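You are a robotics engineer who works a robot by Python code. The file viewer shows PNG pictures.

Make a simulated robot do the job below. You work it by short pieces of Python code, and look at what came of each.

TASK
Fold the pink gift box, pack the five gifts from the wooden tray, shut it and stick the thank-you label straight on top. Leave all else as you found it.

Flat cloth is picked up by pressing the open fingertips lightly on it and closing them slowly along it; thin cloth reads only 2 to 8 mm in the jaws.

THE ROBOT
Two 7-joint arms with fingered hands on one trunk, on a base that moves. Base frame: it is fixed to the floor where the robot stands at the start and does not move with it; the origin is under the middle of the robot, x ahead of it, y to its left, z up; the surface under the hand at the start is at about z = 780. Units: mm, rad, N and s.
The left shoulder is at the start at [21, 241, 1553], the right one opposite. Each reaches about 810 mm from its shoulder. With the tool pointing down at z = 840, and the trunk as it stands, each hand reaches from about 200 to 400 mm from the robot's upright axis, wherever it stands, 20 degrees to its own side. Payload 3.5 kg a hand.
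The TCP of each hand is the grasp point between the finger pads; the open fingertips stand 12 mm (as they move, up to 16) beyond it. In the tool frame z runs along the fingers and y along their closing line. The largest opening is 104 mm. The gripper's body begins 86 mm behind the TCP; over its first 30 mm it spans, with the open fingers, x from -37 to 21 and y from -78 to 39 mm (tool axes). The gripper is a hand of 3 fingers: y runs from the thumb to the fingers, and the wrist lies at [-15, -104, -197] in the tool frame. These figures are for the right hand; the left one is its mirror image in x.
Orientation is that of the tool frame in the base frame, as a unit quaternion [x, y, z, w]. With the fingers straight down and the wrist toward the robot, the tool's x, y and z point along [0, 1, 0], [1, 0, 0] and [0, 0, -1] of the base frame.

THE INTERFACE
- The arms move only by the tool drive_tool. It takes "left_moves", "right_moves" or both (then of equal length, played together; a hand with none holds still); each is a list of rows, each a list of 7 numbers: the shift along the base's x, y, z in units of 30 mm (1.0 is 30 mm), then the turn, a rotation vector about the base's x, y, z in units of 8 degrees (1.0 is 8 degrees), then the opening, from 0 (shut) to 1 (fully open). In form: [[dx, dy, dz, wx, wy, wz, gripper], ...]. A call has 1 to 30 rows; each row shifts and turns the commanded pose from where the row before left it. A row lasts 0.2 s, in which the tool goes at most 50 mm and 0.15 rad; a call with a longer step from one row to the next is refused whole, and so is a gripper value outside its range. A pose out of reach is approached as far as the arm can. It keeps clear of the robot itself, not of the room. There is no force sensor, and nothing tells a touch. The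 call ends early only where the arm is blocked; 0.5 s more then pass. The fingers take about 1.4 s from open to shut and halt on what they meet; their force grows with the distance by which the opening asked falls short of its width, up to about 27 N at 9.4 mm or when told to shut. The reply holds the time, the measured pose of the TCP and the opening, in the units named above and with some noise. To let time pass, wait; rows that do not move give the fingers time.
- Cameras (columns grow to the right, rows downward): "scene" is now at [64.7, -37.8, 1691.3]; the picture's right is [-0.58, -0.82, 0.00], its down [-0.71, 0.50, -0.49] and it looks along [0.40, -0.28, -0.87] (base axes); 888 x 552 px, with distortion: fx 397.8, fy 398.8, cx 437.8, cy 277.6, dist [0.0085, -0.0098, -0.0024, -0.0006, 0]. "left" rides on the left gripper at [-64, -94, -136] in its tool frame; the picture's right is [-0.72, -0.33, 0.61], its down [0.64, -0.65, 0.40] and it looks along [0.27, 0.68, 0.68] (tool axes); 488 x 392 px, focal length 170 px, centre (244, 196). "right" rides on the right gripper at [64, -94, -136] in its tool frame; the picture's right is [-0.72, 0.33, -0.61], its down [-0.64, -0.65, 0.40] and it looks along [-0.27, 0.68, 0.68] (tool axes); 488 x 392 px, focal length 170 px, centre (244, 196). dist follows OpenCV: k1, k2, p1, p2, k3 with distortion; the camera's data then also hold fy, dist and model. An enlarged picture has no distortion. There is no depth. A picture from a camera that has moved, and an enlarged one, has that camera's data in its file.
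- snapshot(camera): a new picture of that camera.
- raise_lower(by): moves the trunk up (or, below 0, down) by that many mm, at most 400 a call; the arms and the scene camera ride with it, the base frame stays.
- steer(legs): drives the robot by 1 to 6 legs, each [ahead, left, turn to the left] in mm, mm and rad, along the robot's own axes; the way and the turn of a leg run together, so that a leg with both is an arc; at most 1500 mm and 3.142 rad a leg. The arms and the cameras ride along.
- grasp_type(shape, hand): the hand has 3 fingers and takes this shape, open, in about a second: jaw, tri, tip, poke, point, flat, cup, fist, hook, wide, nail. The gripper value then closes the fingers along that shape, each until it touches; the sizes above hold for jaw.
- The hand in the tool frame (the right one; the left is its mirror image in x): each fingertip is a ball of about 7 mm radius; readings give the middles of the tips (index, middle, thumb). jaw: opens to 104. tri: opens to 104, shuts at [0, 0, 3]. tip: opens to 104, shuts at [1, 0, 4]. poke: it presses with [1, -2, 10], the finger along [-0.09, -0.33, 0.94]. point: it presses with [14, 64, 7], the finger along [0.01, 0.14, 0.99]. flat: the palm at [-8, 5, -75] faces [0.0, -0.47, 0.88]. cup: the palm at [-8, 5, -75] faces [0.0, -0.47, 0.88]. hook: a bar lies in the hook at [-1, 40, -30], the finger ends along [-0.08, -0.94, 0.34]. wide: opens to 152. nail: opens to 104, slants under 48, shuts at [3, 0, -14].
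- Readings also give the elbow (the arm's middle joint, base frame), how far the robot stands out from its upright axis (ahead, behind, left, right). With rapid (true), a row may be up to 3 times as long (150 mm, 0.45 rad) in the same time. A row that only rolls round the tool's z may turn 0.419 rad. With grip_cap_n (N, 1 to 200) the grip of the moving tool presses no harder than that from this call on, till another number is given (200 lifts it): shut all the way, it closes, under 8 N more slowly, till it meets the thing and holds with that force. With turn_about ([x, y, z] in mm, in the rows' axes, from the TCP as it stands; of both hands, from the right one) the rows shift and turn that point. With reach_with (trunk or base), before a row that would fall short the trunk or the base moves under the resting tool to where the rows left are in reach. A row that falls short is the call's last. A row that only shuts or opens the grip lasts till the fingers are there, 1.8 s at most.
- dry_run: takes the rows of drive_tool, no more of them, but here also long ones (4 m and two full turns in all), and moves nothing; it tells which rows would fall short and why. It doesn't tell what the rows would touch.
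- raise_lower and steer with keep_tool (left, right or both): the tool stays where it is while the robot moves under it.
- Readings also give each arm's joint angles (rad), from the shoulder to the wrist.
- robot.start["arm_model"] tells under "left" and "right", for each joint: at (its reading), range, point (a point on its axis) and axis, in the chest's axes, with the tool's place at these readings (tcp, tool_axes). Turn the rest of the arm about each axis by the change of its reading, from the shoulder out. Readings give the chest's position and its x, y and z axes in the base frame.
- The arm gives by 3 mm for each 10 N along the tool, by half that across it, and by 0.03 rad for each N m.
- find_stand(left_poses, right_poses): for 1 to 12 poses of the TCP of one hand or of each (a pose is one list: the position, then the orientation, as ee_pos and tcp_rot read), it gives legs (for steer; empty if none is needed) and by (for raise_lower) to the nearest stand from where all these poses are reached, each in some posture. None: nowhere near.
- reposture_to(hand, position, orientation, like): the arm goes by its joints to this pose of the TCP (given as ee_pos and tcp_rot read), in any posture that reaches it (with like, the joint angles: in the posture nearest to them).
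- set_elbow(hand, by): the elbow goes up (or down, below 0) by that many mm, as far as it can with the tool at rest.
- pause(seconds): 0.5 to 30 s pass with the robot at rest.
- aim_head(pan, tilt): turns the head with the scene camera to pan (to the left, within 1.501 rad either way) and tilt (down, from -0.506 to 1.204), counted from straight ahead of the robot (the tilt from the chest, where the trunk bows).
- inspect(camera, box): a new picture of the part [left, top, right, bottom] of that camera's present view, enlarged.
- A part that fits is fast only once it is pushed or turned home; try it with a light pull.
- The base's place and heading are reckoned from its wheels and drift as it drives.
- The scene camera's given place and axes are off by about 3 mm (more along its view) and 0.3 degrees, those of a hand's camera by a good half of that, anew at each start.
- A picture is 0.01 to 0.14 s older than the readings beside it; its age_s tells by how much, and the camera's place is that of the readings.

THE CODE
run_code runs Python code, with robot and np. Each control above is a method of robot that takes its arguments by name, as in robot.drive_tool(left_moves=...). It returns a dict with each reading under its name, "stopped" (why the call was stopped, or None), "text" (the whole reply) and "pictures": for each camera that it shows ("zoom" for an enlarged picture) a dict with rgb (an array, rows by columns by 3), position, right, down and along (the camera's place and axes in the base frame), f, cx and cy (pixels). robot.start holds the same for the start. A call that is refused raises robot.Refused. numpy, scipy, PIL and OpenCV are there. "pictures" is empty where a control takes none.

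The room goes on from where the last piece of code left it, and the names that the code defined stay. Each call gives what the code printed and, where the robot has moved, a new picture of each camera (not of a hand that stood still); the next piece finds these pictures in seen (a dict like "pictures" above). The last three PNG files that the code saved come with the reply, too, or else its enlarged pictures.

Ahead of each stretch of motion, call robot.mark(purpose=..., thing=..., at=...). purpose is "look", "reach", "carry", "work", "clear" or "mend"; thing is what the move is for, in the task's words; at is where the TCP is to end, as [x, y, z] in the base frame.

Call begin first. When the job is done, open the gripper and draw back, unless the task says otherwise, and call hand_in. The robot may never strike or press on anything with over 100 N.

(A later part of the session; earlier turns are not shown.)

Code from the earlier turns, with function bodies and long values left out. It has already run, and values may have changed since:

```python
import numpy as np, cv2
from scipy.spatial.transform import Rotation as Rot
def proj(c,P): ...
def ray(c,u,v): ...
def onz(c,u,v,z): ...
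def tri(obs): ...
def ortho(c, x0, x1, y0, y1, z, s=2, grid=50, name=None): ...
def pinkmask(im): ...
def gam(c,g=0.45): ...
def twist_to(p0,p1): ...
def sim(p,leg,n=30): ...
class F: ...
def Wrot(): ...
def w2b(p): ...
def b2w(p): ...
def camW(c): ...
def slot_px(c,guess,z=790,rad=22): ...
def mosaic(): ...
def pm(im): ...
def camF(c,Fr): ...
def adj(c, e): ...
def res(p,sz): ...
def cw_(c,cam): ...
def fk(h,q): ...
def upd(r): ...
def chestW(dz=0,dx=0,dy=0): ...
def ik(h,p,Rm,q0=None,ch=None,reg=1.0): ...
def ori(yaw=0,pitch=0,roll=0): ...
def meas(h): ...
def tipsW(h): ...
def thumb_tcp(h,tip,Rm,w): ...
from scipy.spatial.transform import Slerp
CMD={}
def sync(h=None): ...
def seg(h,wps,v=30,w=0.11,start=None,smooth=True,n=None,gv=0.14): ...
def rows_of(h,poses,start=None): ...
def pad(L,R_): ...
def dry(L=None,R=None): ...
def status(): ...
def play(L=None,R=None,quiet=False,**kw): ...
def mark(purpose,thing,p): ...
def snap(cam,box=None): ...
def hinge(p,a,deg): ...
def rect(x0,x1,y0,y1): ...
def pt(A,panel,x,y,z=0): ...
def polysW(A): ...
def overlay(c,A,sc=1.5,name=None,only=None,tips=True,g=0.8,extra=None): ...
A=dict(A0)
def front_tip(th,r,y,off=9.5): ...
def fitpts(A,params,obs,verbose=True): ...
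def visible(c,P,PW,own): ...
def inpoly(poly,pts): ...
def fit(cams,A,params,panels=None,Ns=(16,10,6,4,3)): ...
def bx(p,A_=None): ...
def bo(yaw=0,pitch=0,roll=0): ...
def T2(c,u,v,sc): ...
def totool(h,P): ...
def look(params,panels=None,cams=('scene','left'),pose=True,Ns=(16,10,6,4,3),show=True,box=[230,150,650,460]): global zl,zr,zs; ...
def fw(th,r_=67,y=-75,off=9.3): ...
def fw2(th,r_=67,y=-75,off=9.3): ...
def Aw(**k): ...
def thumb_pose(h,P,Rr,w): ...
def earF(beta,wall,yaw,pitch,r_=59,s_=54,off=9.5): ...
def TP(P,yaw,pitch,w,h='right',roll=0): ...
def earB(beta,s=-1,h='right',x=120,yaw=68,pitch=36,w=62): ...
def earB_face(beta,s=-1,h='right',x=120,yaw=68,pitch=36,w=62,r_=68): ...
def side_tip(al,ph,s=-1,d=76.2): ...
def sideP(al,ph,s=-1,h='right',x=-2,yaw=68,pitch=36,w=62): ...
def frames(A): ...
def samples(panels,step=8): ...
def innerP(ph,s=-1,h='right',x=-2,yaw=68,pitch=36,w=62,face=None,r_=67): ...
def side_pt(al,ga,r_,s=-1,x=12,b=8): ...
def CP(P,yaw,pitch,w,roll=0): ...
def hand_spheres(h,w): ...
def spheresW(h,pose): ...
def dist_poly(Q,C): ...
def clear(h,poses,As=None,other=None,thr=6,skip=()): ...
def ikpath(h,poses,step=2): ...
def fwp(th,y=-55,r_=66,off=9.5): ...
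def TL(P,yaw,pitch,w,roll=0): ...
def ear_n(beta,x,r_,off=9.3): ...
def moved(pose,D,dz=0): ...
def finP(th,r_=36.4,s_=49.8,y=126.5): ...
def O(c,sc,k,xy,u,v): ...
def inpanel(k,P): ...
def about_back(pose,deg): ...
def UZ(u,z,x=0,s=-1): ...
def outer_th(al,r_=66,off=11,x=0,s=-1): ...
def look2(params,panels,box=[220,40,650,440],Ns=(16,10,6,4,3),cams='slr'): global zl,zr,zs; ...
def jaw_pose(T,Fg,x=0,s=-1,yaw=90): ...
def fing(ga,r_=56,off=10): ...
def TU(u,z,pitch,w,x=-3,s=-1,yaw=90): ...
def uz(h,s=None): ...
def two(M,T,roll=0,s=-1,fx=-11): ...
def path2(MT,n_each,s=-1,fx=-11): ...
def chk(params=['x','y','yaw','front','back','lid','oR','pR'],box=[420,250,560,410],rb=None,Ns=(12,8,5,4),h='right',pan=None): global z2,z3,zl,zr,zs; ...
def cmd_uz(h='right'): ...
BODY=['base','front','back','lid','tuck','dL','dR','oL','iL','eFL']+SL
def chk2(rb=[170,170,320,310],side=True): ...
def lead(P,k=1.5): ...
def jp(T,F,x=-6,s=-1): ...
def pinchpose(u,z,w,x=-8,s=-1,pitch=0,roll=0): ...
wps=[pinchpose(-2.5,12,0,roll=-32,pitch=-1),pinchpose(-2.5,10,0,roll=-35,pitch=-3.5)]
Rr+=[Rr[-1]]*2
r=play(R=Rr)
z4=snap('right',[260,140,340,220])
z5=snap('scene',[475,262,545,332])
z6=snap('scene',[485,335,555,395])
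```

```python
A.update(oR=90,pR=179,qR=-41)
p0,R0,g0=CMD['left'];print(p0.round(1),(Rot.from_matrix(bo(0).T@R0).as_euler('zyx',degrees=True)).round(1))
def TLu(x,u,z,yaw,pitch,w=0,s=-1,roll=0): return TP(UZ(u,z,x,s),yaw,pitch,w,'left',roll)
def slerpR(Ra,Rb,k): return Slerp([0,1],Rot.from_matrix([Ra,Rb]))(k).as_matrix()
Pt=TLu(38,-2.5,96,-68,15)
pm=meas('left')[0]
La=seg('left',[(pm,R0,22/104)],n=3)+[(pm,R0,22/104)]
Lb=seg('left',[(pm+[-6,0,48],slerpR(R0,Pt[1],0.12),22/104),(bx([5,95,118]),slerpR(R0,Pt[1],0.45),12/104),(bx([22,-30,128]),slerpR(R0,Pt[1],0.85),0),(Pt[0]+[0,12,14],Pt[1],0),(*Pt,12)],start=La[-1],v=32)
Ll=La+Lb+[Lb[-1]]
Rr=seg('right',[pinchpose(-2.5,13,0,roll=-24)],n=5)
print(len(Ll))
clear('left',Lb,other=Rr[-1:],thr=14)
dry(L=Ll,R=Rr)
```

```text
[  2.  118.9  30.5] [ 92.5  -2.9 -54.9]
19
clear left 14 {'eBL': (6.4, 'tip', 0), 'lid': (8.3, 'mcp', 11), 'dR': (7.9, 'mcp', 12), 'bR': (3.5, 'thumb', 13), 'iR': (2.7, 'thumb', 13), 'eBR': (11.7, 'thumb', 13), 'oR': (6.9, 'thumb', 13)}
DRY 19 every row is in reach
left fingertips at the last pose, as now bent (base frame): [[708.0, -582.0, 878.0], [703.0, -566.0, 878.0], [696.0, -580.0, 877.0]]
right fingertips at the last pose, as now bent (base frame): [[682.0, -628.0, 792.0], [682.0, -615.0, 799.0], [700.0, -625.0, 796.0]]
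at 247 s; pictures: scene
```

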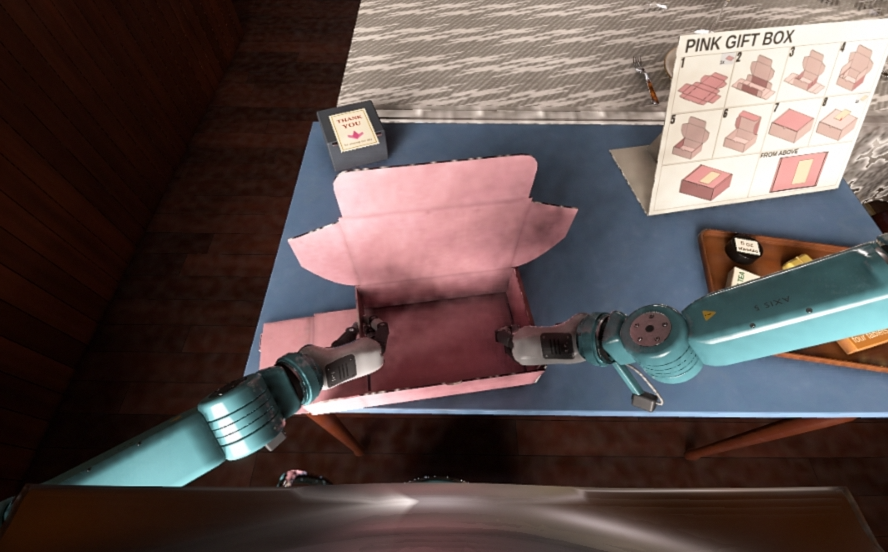

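```python
Pt=TLu(30,-2.5,96,-68,15)
Lb=seg('left',[(pm+[-6,0,48],slerpR(R0,Pt[1],0.12),22/104),(bx([3,95,118]),slerpR(R0,Pt[1],0.45),12/104),(bx([16,-30,128]),slerpR(R0,Pt[1],0.85),0),(Pt[0]+[0,12,14],Pt[1],0),(*Pt,12)],start=La[-1],v=32)
Ll=La+Lb+[Lb[-1]]
clear('left',Lb,other=Rr[-1:],thr=20)
mark('reach','top of the right side wall of the pink gift box',Ll[-1][0])
play(L=Ll,R=Rr)
chk2(rb=[120,130,310,310],side=False);uz('left',-1)
z4=snap('left',[180,150,300,270]);overlay(z4,A,2,'b.png',g=0.6,only=['bR'])
```

```text
clear left 13 {'eBL': (6.3, 'tip', 0), 'lid': (16.6, 'mcp', 11), 'dR': (15.8, 'mcp', 11), 'oR': (6.9, 'thumb', 12), 'bR': (3.5, 'thumb', 12), 'iR': (2.7, 'thumb', 12), 'eBR': (12.1, 'thumb', 12)}
["left joints allow a turn about the tool's z of: [1.92, -0.349]", "right joints allow a turn about the tool's z of: [2.793, -0.175]"]
left at [  38.3 -134.5   97.7] err [-0.1 -0.  -2.1] rot [ 0.2  0.1 -0.3] w 0.1 q [ 0.55  0.02 -0.92  1.67  0.43 -1.01 -0.06]
right at [  -1.7 -135.    18.9] err [ 0.8 -0.7  5.9] rot [ 0.1 -0.5 -0.2] w 15.4 q [ 1.56  0.75 -2.42  1.96 -0.29 -0.19  0.85]
right tips tool [[3.6, 9.8, 1.8], [-10.9, 11.0, 1.2], [-2.2, -7.5, -0.9]]  box x,u,z [[-9.8, -11.5, 15.8], [3.1, -12.6, 22.3], [-5.7, 5.9, 20.6]]
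{'x': -12.3, 'y': -8.8, 'yaw': 8.5, 'front': 85.4, 'back': 87.7, 'lid': 3.0} n [380, 72, 287, 115] rms 0.75
right tips tool [[3.6, 9.8, 1.8], [-10.9, 11.0, 1.2], [-2.2, -7.5, -0.9]]  box x,u,z [[-10.5, -11.5, 15.8], [2.5, -12.5, 22.3], [-6.5, 5.9, 20.6]]
left tips tool [[-5.1, 3.7, 3.9], [11.2, 1.0, 3.7], [2.2, -0.4, 2.2]]  box x,u,z [[28.4, 9.9, 94.9], [42.7, 1.5, 94.4], [33.6, 3.2, 95.5]]
at 255 s; pictures: scene, right, left, c.png, a.png, b.png
```

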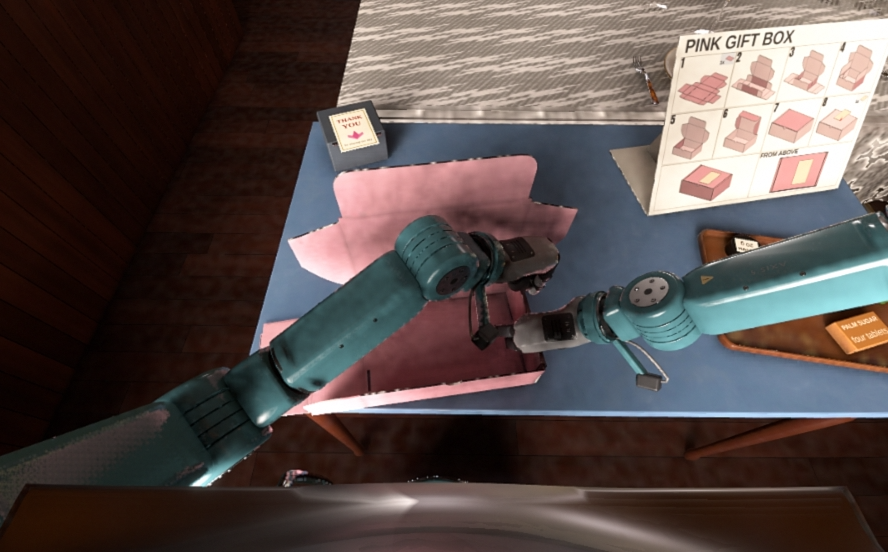

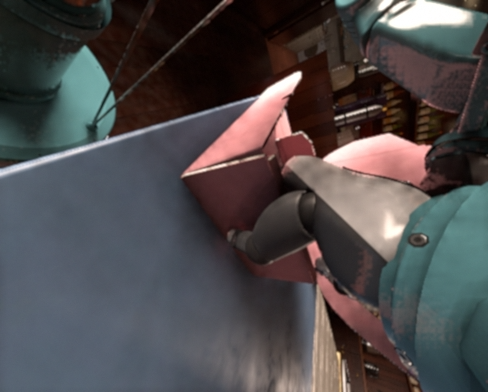

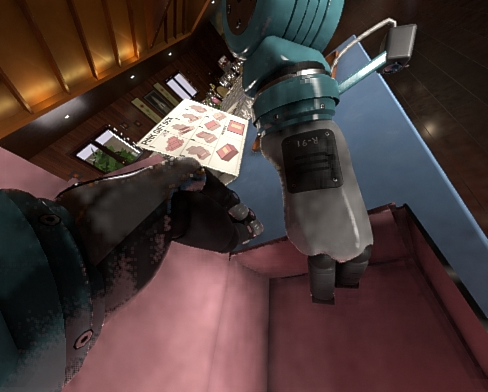

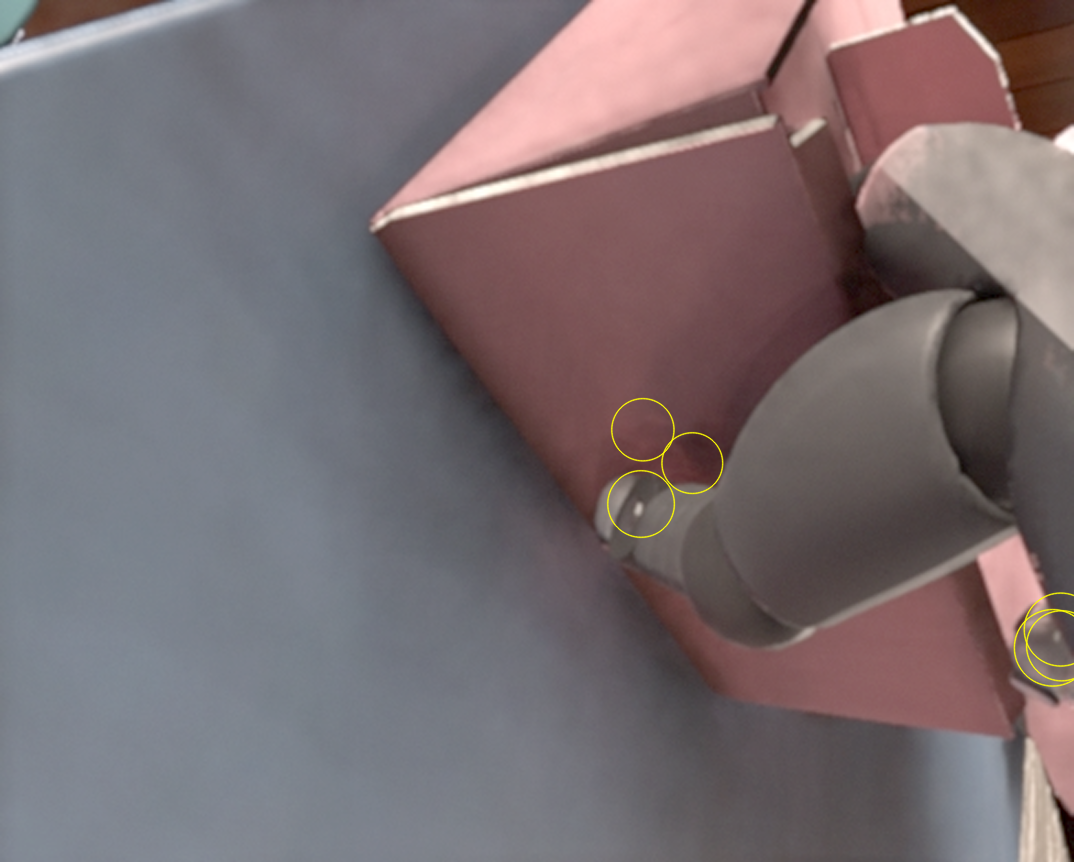

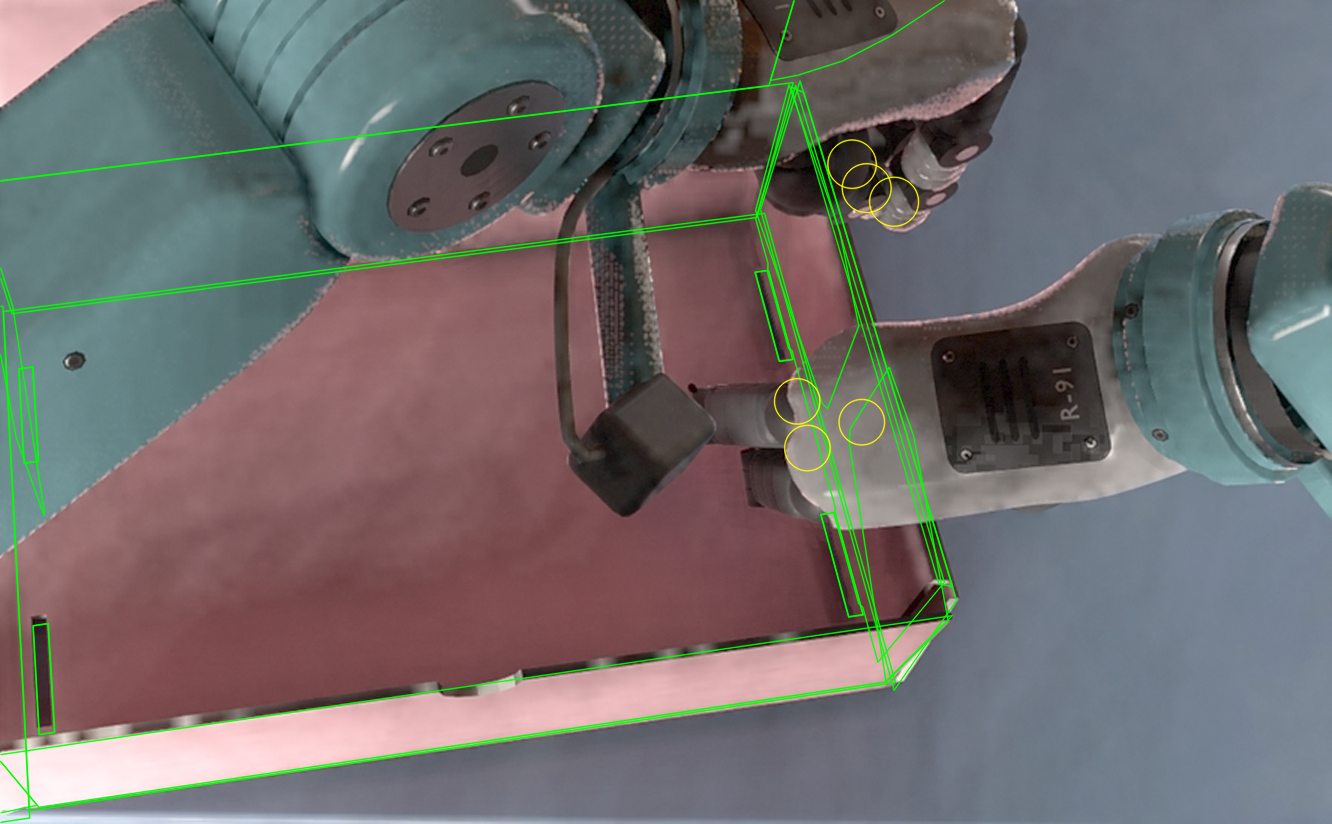

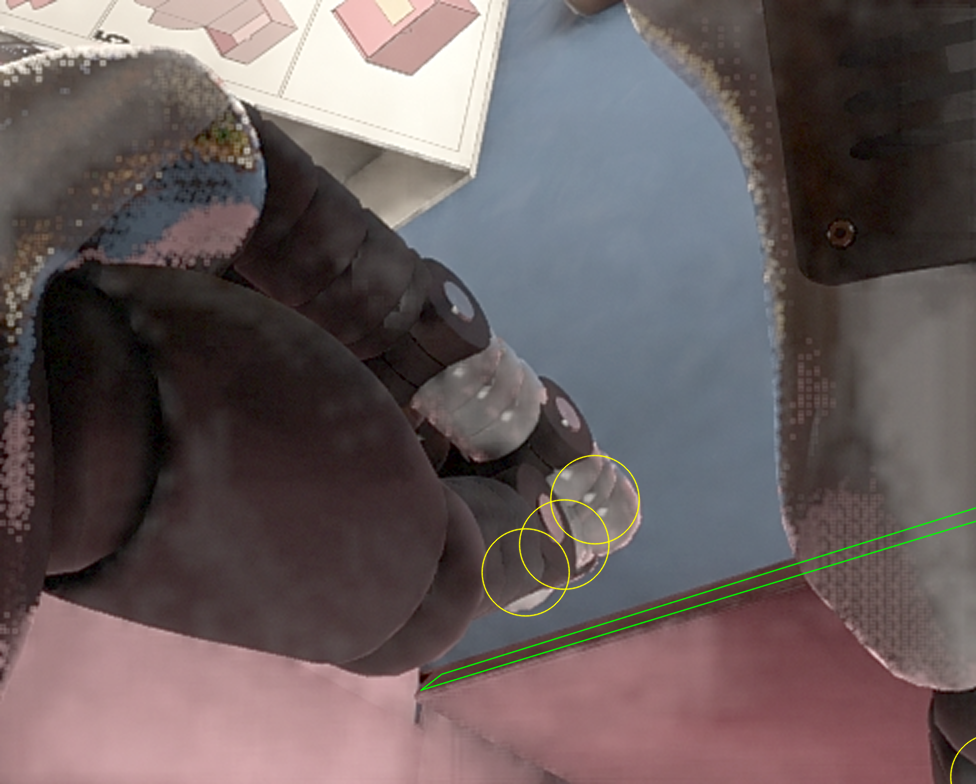

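```python
p0,R0,g0=CMD['left'];ey=bo(0)[:,0]
ey=frames(A)['base'][:3,1]
Ll=seg('left',[(p0+4.6*ey+[0,0,-2],None,None),(p0+5.2*ey+[0,0,-9],None,None),(p0+7*ey+[0,0,-19.5],None,None)],v=3.2);Ll+=[Ll[-1]]*2
mark('work','top of the right side wall of the pink gift box',Ll[-1][0])
r=play(L=Ll);uz('left',-1);uz('right')
z4=snap('right',[260,130,340,210]);z5=snap('scene',[485,335,555,395]);z6=snap('left',[180,150,340,330])
for n,c in zip('abc',(z4,z5,z6)): overlay(c,None,1.8 if n!='b' else 1.4,n+'.png',g=0.5,tips=False)
```

```text
["left joints allow a turn about the tool's z of: [1.92, -0.349]"]
left at [  37.9 -132.5   90.2] err [ 0.5 -4.9  9.9] rot [-0.6 -0.6 -0.3] w 0.1 q [ 0.53  0.04 -0.92  1.66  0.44 -0.96 -0.07]
right at [  -2.1 -135.1   18.7] err [ 0.4 -0.9  5.7] rot [ 0.1 -0.5 -0.2] w 15.3 q [ 1.56  0.75 -2.41  1.96 -0.29 -0.18  0.85]
left tips tool [[-6.3, 4.8, 4.2], [10.3, 3.4, 3.2], [1.6, 1.3, 1.8]]  box x,u,z [[27.7, 9.4, 87.4], [42.6, 1.8, 88.1], [33.6, 2.8, 88.8]]
right tips tool [[3.1, 11.0, 1.9], [-11.5, 12.2, 1.0], [-3.2, -8.2, 0.3]]  box x,u,z [[-10.4, -12.5, 15.7], [2.5, -13.6, 22.6], [-5.5, 6.7, 19.8]]
at 257 s; pictures: scene, left, a.png, b.png, c.png
```

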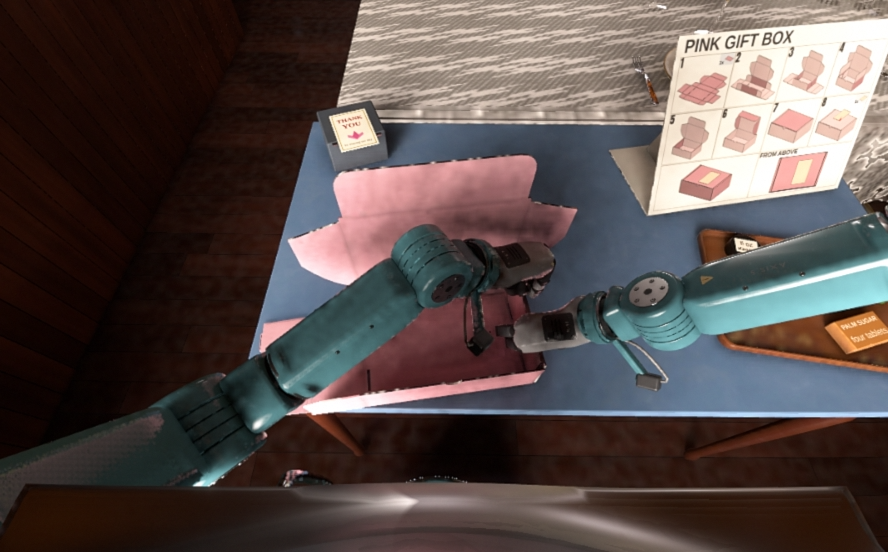

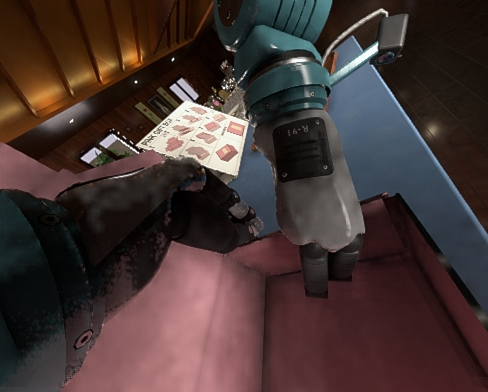

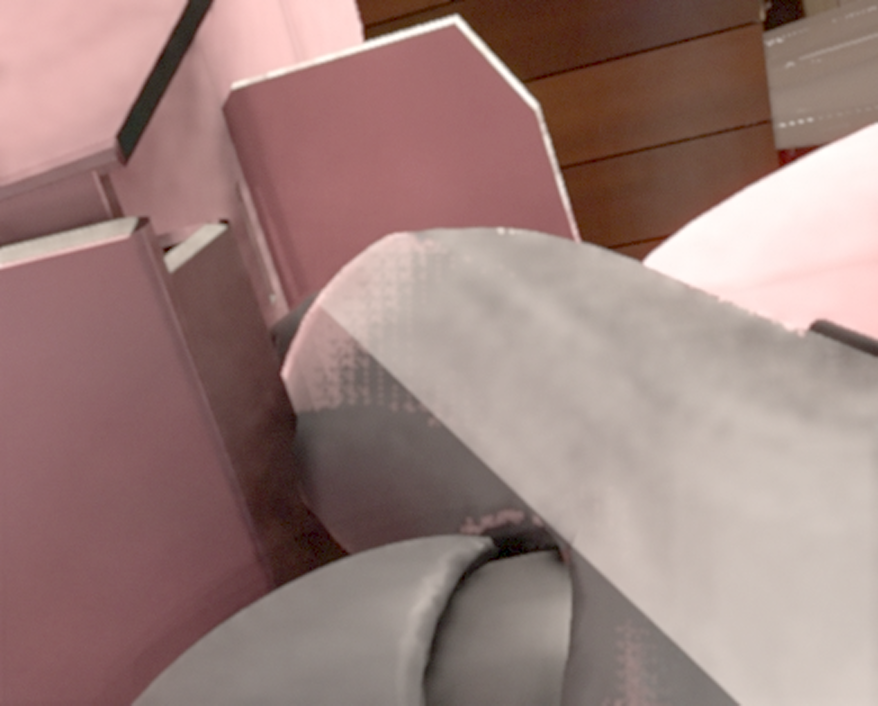

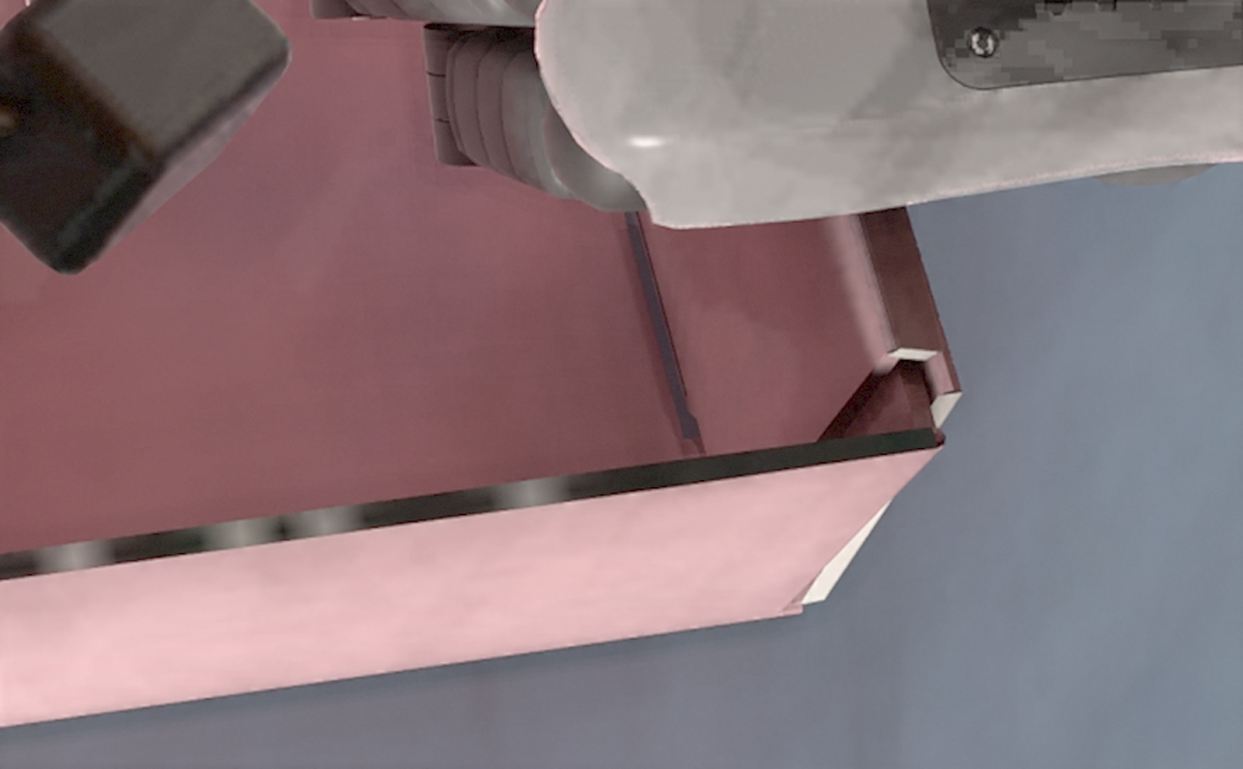

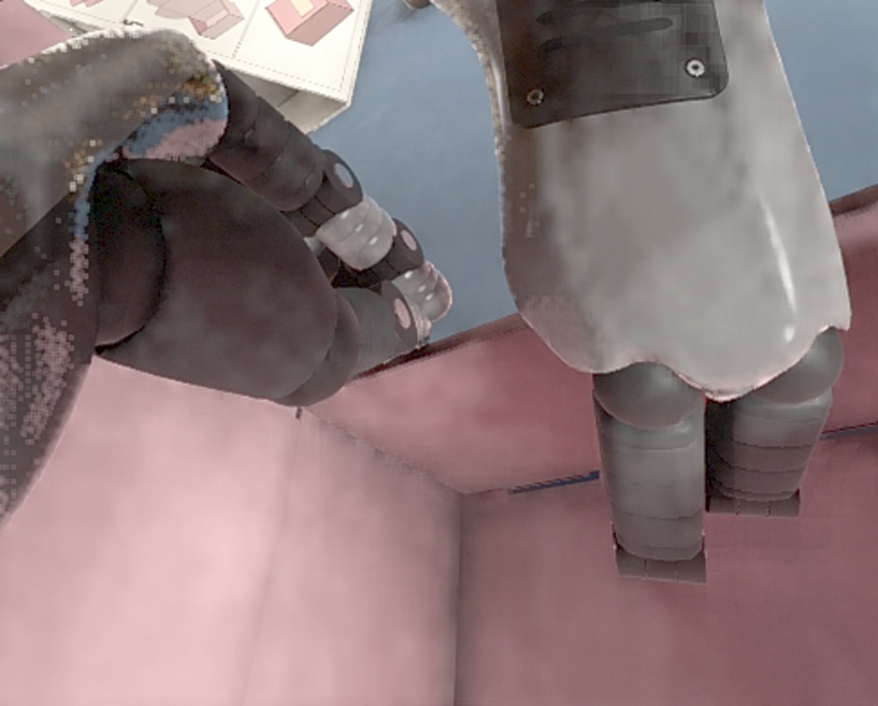

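```python
def bang(c,sc,p1,p2,x=-79,s=-1):
    P=bx(UZ(0,78.2,x,s));a=proj(c,P);U=(proj(c,bx(UZ(-1,78.2,x,s)))-a)*sc;Z=(proj(c,bx(UZ(0,79.2,x,s)))-a)*sc
    k=np.linalg.solve(np.c_[U,Z],np.array(p2,float)-p1);print('inward,up',k.round(2),'angle',np.degrees(np.arctan2(*k)).round(1),'U',U.round(1),'Z',Z.round(1),'at',(a*sc).round())
bang(z4,1.8,(169,263),(216,229))
z7=snap('right',[268,140,292,170]);overlay(z7,None,2,'a.png',g=0.5,tips=False)
z8=snap('left',[255,255,305,300]);overlay(z8,None,2,'b.png',g=0.5,tips=False)
z9=snap('left',[345,180,425,260]);overlay(z9,None,2,'c.png',g=0.5,tips=False)
```

```text
inward,up [3.72 2.75] angle 53.5 U [ 3.2 -7. ] Z [12.8 -3. ] at [154. 246.]
at 257 s; pictures: a.png, b.png, c.png
```

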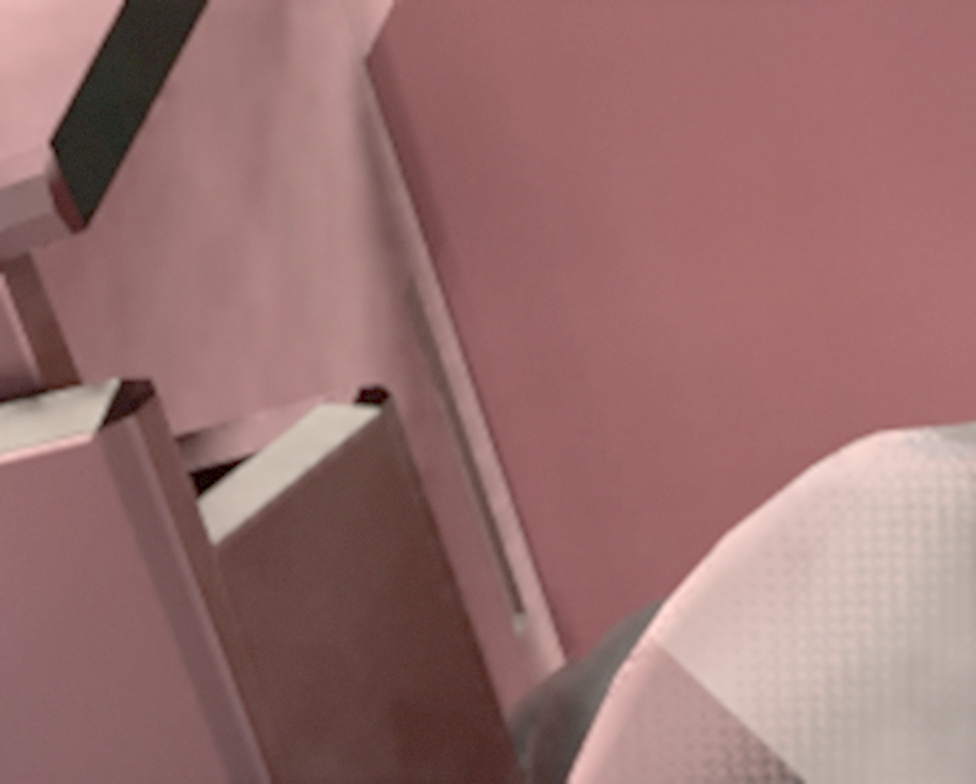

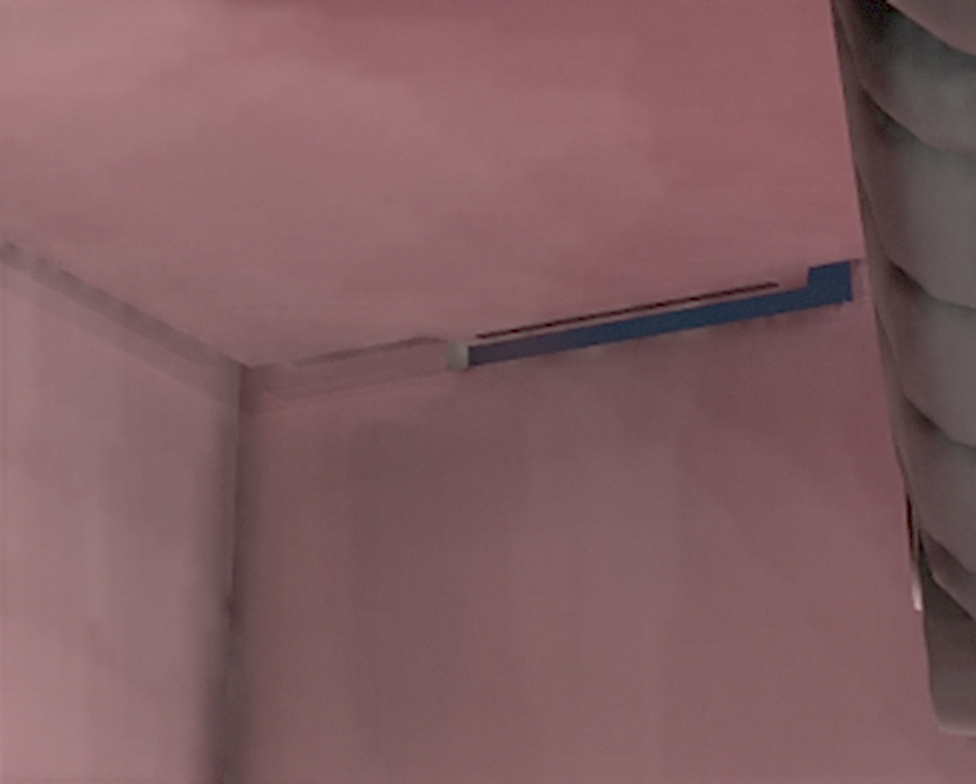

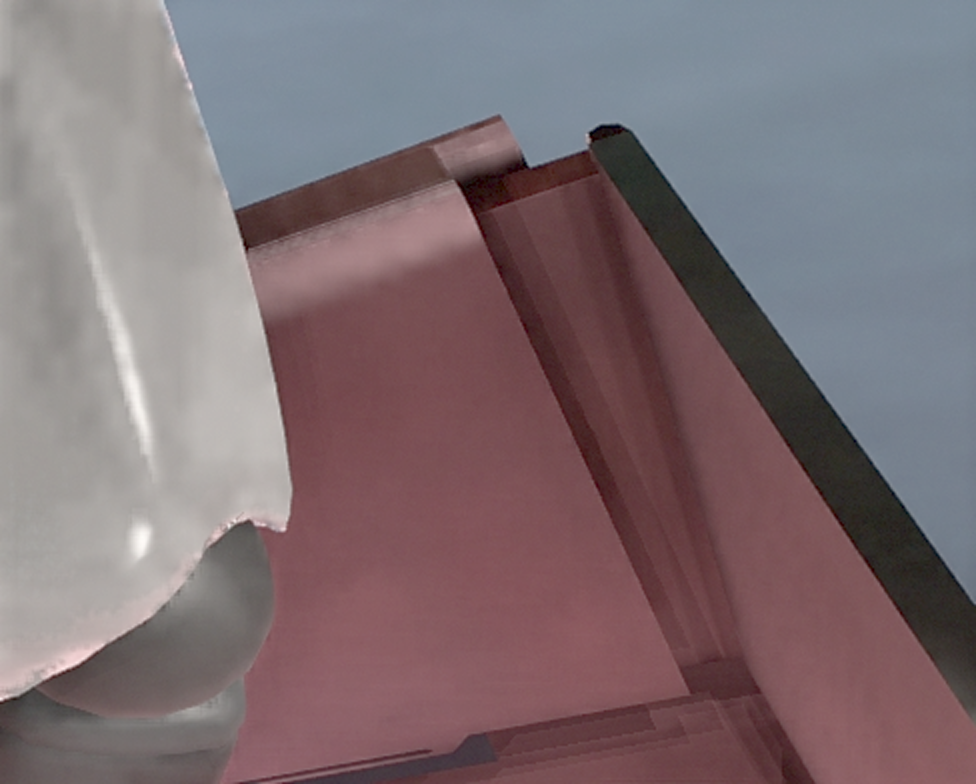

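```python
p0,R0,g0=CMD['left']
Ll=seg('left',[(p0+[0,0,15.5],None,None),(p0+1.5*ey+[0,0,17],None,None)],n=4);Ll+=[Ll[-1]]
mark('work','top of the right side wall of the pink gift box',Ll[-1][0])
r=play(L=Ll);uz('left',-1);uz('right')
z4=snap('right',[260,130,340,210]);z6=snap('left',[210,205,290,285]);z7=snap('right',[270,200,350,290])
for n,c in zip('abc',(z4,z6,z7)): overlay(c,None,1.8,n+'.png',g=0.5)
```

```text
["left joints allow a turn about the tool's z of: [2.094, -0.349]"]
left at [  38.7 -128.    97.2] err [ 1.5 -1.9 -0.1] rot [ 0.2  0.1 -0.3] w 0.1 q [ 0.54  0.04 -0.91  1.69  0.44 -1.01 -0.06]
right at [  -1.7 -135.1   18.7] err [ 0.8 -0.8  5.7] rot [ 0.2 -0.6 -0.4] w 15.4 q [ 1.56  0.76 -2.42  1.96 -0.29 -0.19  0.85]
left tips tool [[-6.0, 2.5, 4.5], [10.8, 2.5, 3.5], [1.6, 1.3, 1.8]]  box x,u,z [[28.6, 2.9, 93.5], [44.1, -3.4, 94.4], [35.0, -1.6, 95.8]]
right tips tool [[5.3, 11.0, 2.3], [-11.5, 12.2, 1.0], [-3.2, -8.2, 0.3]]  box x,u,z [[-11.8, -12.6, 14.4], [3.0, -13.6, 22.6], [-5.1, 6.7, 19.7]]
at 259 s; pictures: scene, left, a.png, b.png, c.png
```

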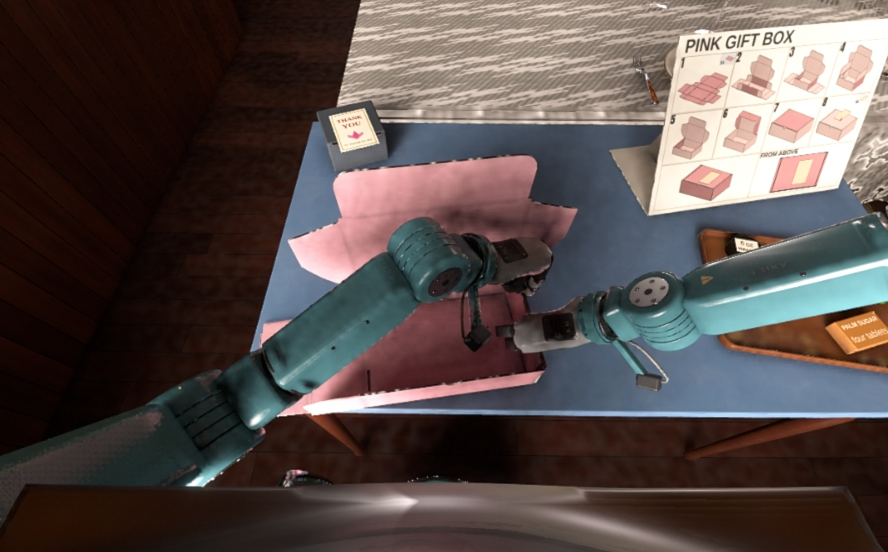

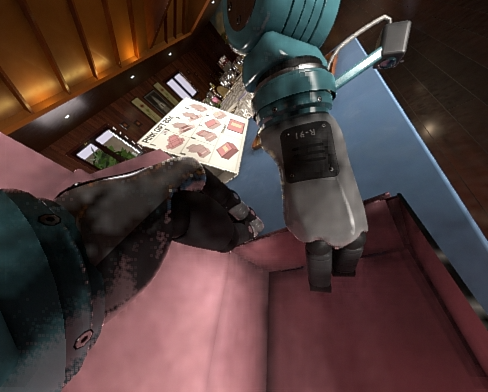

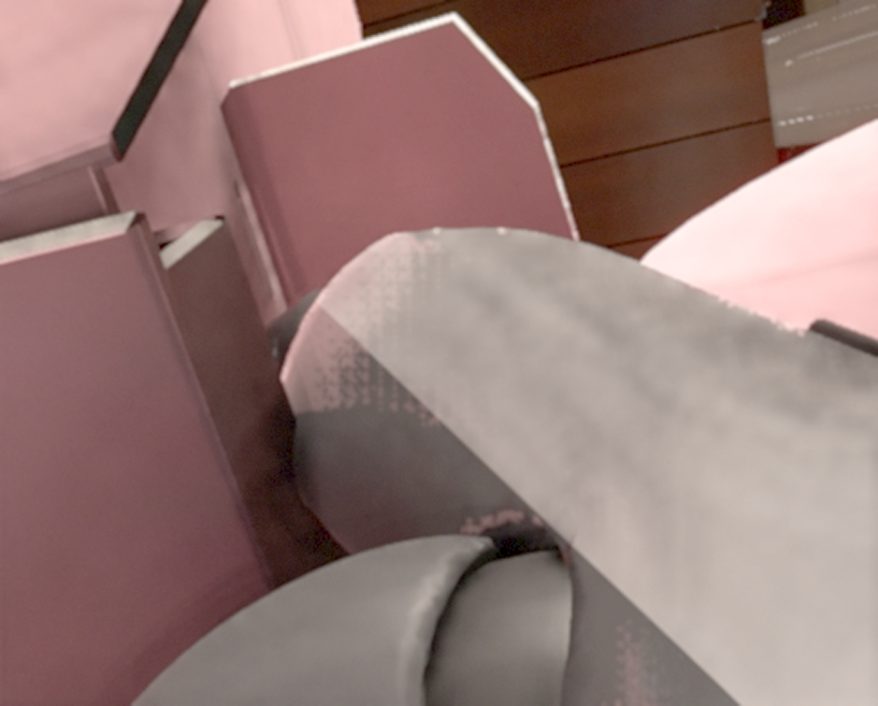

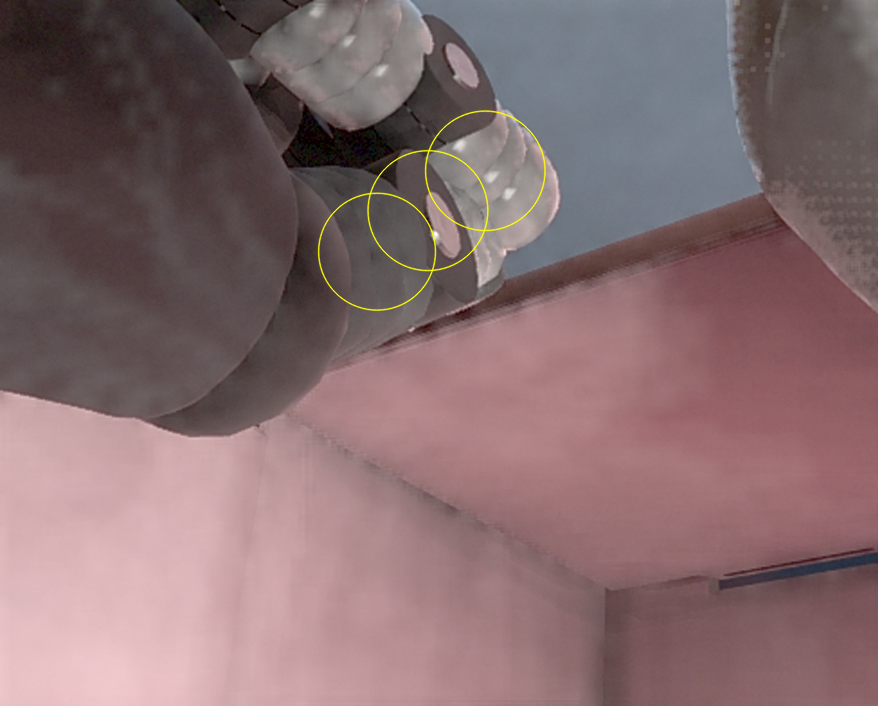

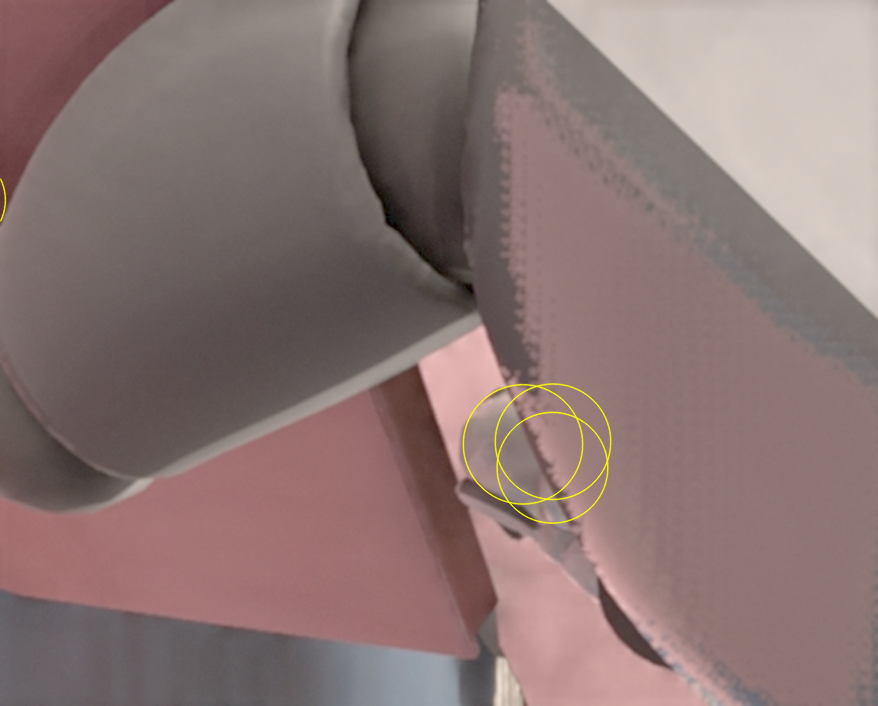

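```python
p0,R0,g0=CMD['left']
Rz=Rot.from_euler('z',-8,degrees=True).as_matrix();R1_=Rz@R0
p1=p0+3.3*ey
Ll=seg('left',[(p1,R1_,None)],n=3);Ll+=[Ll[-1]]
clear('left',Ll,thr=14)
Rr=seg('right',[pinchpose(-2.5,12,0,roll=-24,pitch=-2)],n=4)
mark('work','top of the right side wall of the pink gift box',p1+[0,0,-8])
play(L=Ll,R=Rr,grip_cap_n=16);uz('left',-1)
Ll=seg('left',[(p1+0.3*ey+[0,0,-8],None,None),(p1+2*ey+[0,0,-22],None,None)],v=3.2);Ll+=[Ll[-1]]*2
r=play(L=Ll,grip_cap_n=200);uz('left',-1);uz('right')
z4=snap('right',[260,130,340,210]);z5=snap('scene',[485,335,555,395]);z6=snap('left',[200,190,320,310])
for n,c in zip('abc',(z4,z5,z6)): overlay(c,None,1.8 if n!='b' else 1.4,n+'.png',g=0.5,tips=False)
```

```text
clear left 4 {'eBR': (11.3, 'thumb', 0), 'oR': (7.6, 'tip', 0), 'bR': (2.6, 'thumb', 0), 'iR': (2.9, 'thumb', 0)}
["left joints allow a turn about the tool's z of: [1.92, -0.524]", "right joints allow a turn about the tool's z of: [2.967, -0.175]"]
left at [  36.3 -124.4   95.1] err [-0.3 -1.6 -2.2] rot [ 0.3 -0.   0.2] w 0.1 q [ 0.6   0.09 -0.93  1.66  0.64 -0.98 -0.21]
right at [  -0.7 -135.4   16.7] err [ 1.1 -1.3  4.7] rot [ 0.3 -0.5 -0.2] w 14.7 q [ 1.59  0.71 -2.45  1.96 -0.26 -0.21  0.85]
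left tips tool [[-6.0, 2.2, 4.0], [10.9, 3.5, 4.9], [1.7, 2.3, 1.5]]  box x,u,z [[26.0, -2.0, 91.8], [42.8, -4.6, 91.3], [33.4, -4.3, 94.2]]
["left joints allow a turn about the tool's z of: [1.745, -0.524]"]
left at [  37.5 -126.3   89.4] err [ 1.1 -5.5 14.1] rot [-1.1 -1.2 -0.2] w 0.1 q [ 0.59  0.09 -0.94  1.63  0.65 -0.93 -0.24]
right at [  -2.  -135.6   15.5] err [-0.3 -1.5  3.5] rot [ 0.1 -0.5 -0.2] w 14.2 q [ 1.58  0.71 -2.45  1.95 -0.26 -0.21  0.85]
left tips tool [[-5.6, 0.5, 3.1], [12.5, 2.7, 2.7], [1.5, 2.9, 0.4]]  box x,u,z [[26.9, -1.8, 86.5], [44.9, -4.1, 87.7], [34.1, -2.0, 89.9]]
right tips tool [[5.7, 11.1, 2.1], [-10.1, 11.9, 2.1], [-1.7, -7.8, 1.6]]  box x,u,z [[-12.8, -12.0, 10.8], [1.6, -12.9, 17.4], [-6.3, 6.8, 15.0]]
at 264 s; pictures: scene, right, left, a.png, b.png, c.png
```

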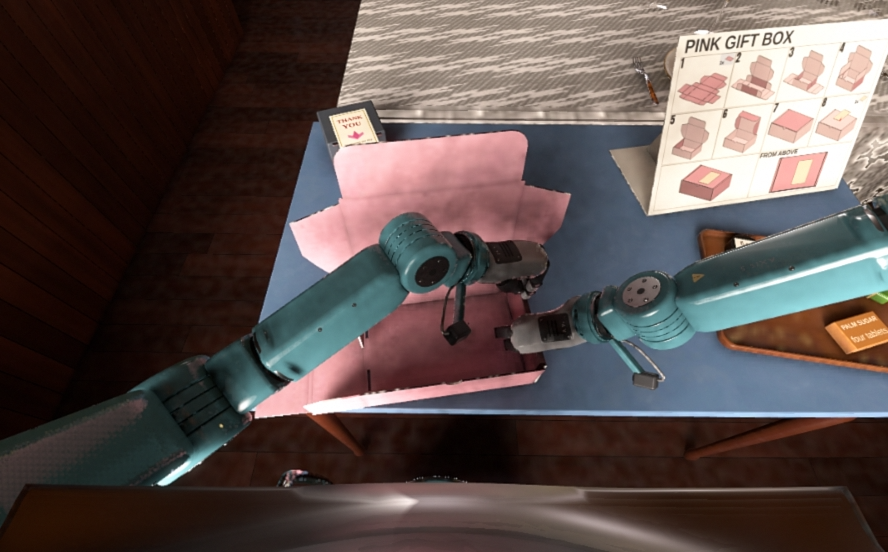

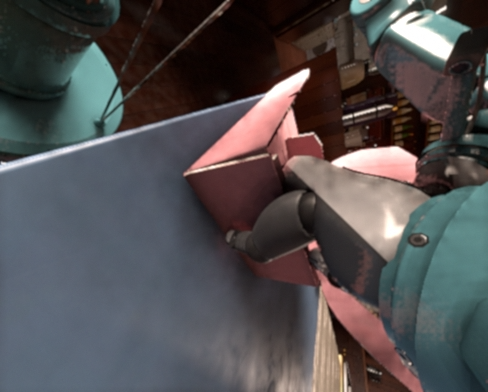

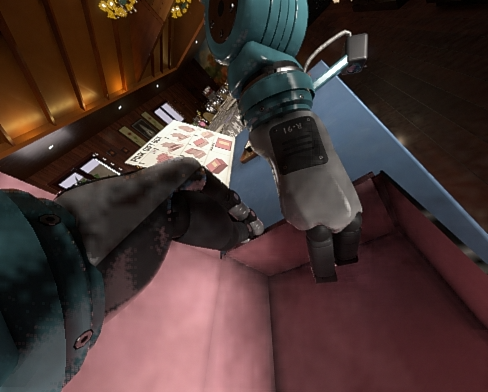

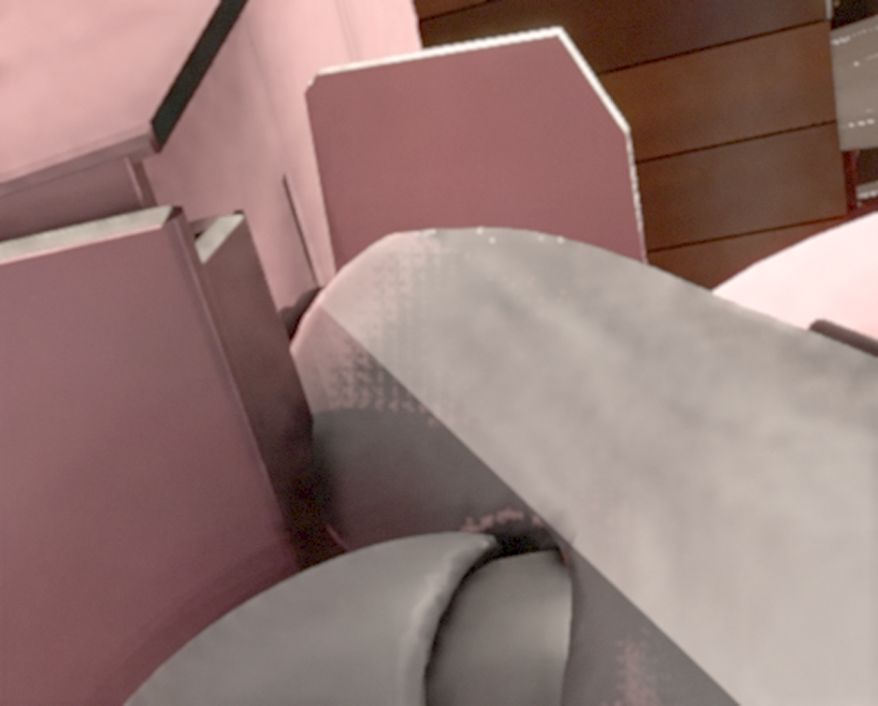

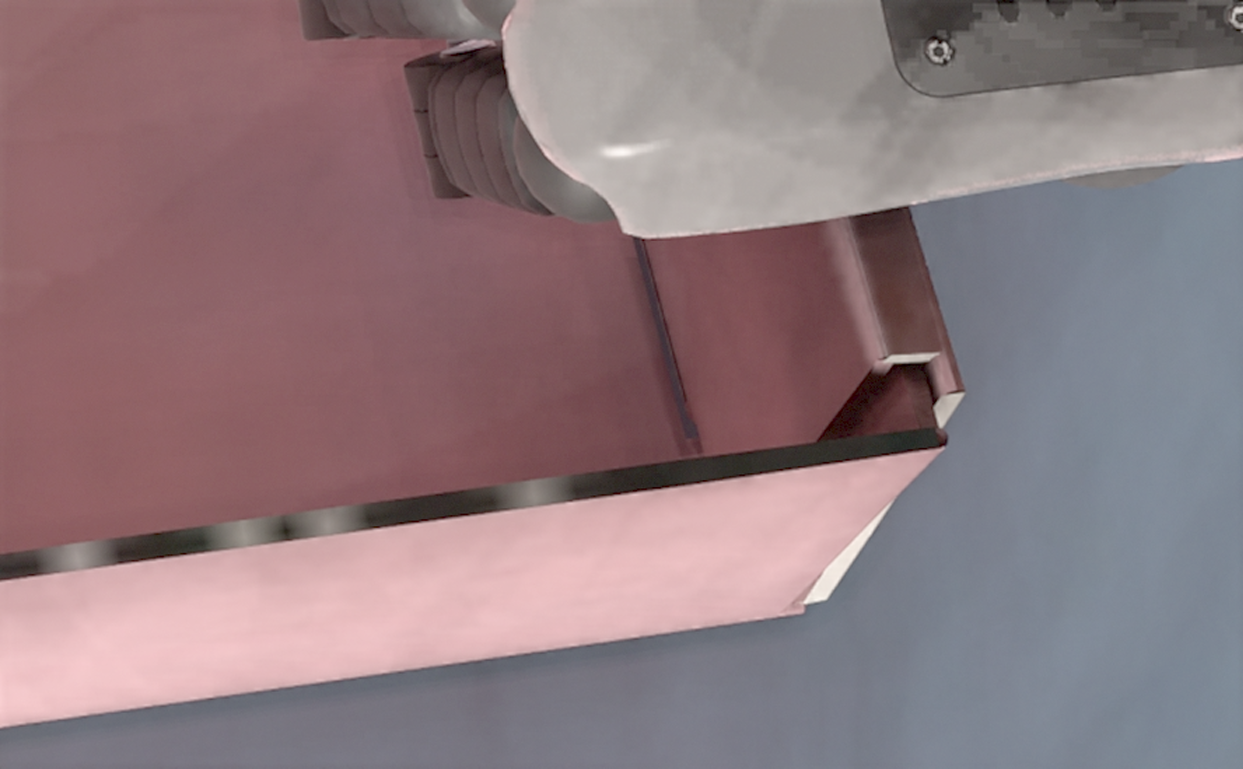

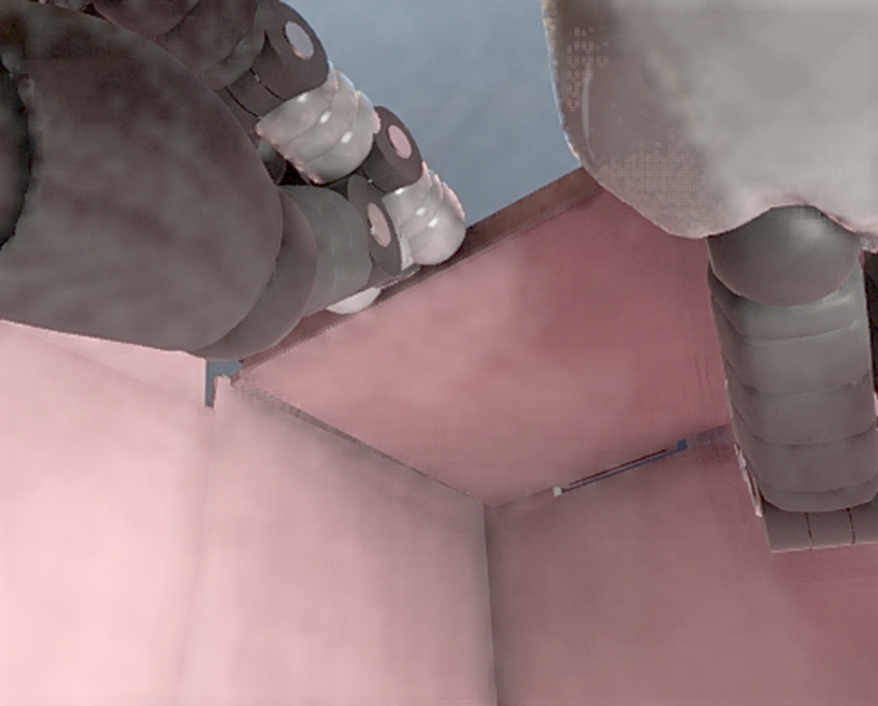

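```python
bang(z4,1.8,(198,252),(238,217))
print(r['text'][-300:])
z7=snap('right',[270,140,294,170]);overlay(z7,None,2,'a.png',g=0.5,tips=False)
z8=snap('left',[270,250,315,290]);overlay(z8,None,2,'b.png',g=0.5,tips=False)
zs=snap('scene',[220,40,650,440]);zl=snap('left');zr=snap('right')
A.update(back=84,lid=-5)
fit([zs,zl,zr],A,['x','y','yaw','front','back','lid','tuck'],BODY+['eBL'],Ns=(20,12,8,5,4))
overlay(zs,A,1.5,'c.png')
```

```text
inward,up [4.07 1.88] angle 65.2 U [ 3.6 -7.3] Z [13.5 -2.9] at [189. 242.]
524]
trunk travel left (down, up): [-337.0, 417.0]
robot x, y, heading: [473.4, -965.0, 1.344]
stands out: [454.0, 240.0, 310.0, 500.0]
chest position: [482.8, -933.8, 1242.5]
chest axes: [[0.2194, 0.9707, -0.0981], [-0.9754, 0.2205, -0.0001], [0.0215, 0.0957, 0.9952]]
head pan, tilt: [0.002, 1.019]
{'x': -11.6, 'y': -8.7, 'yaw': 8.1, 'front': 85.3, 'back': 83.7, 'lid': -2.0, 'tuck': 2.7} n [383, 65, 308] rms 0.86
at 264 s; pictures: a.png, b.png, c.png
```

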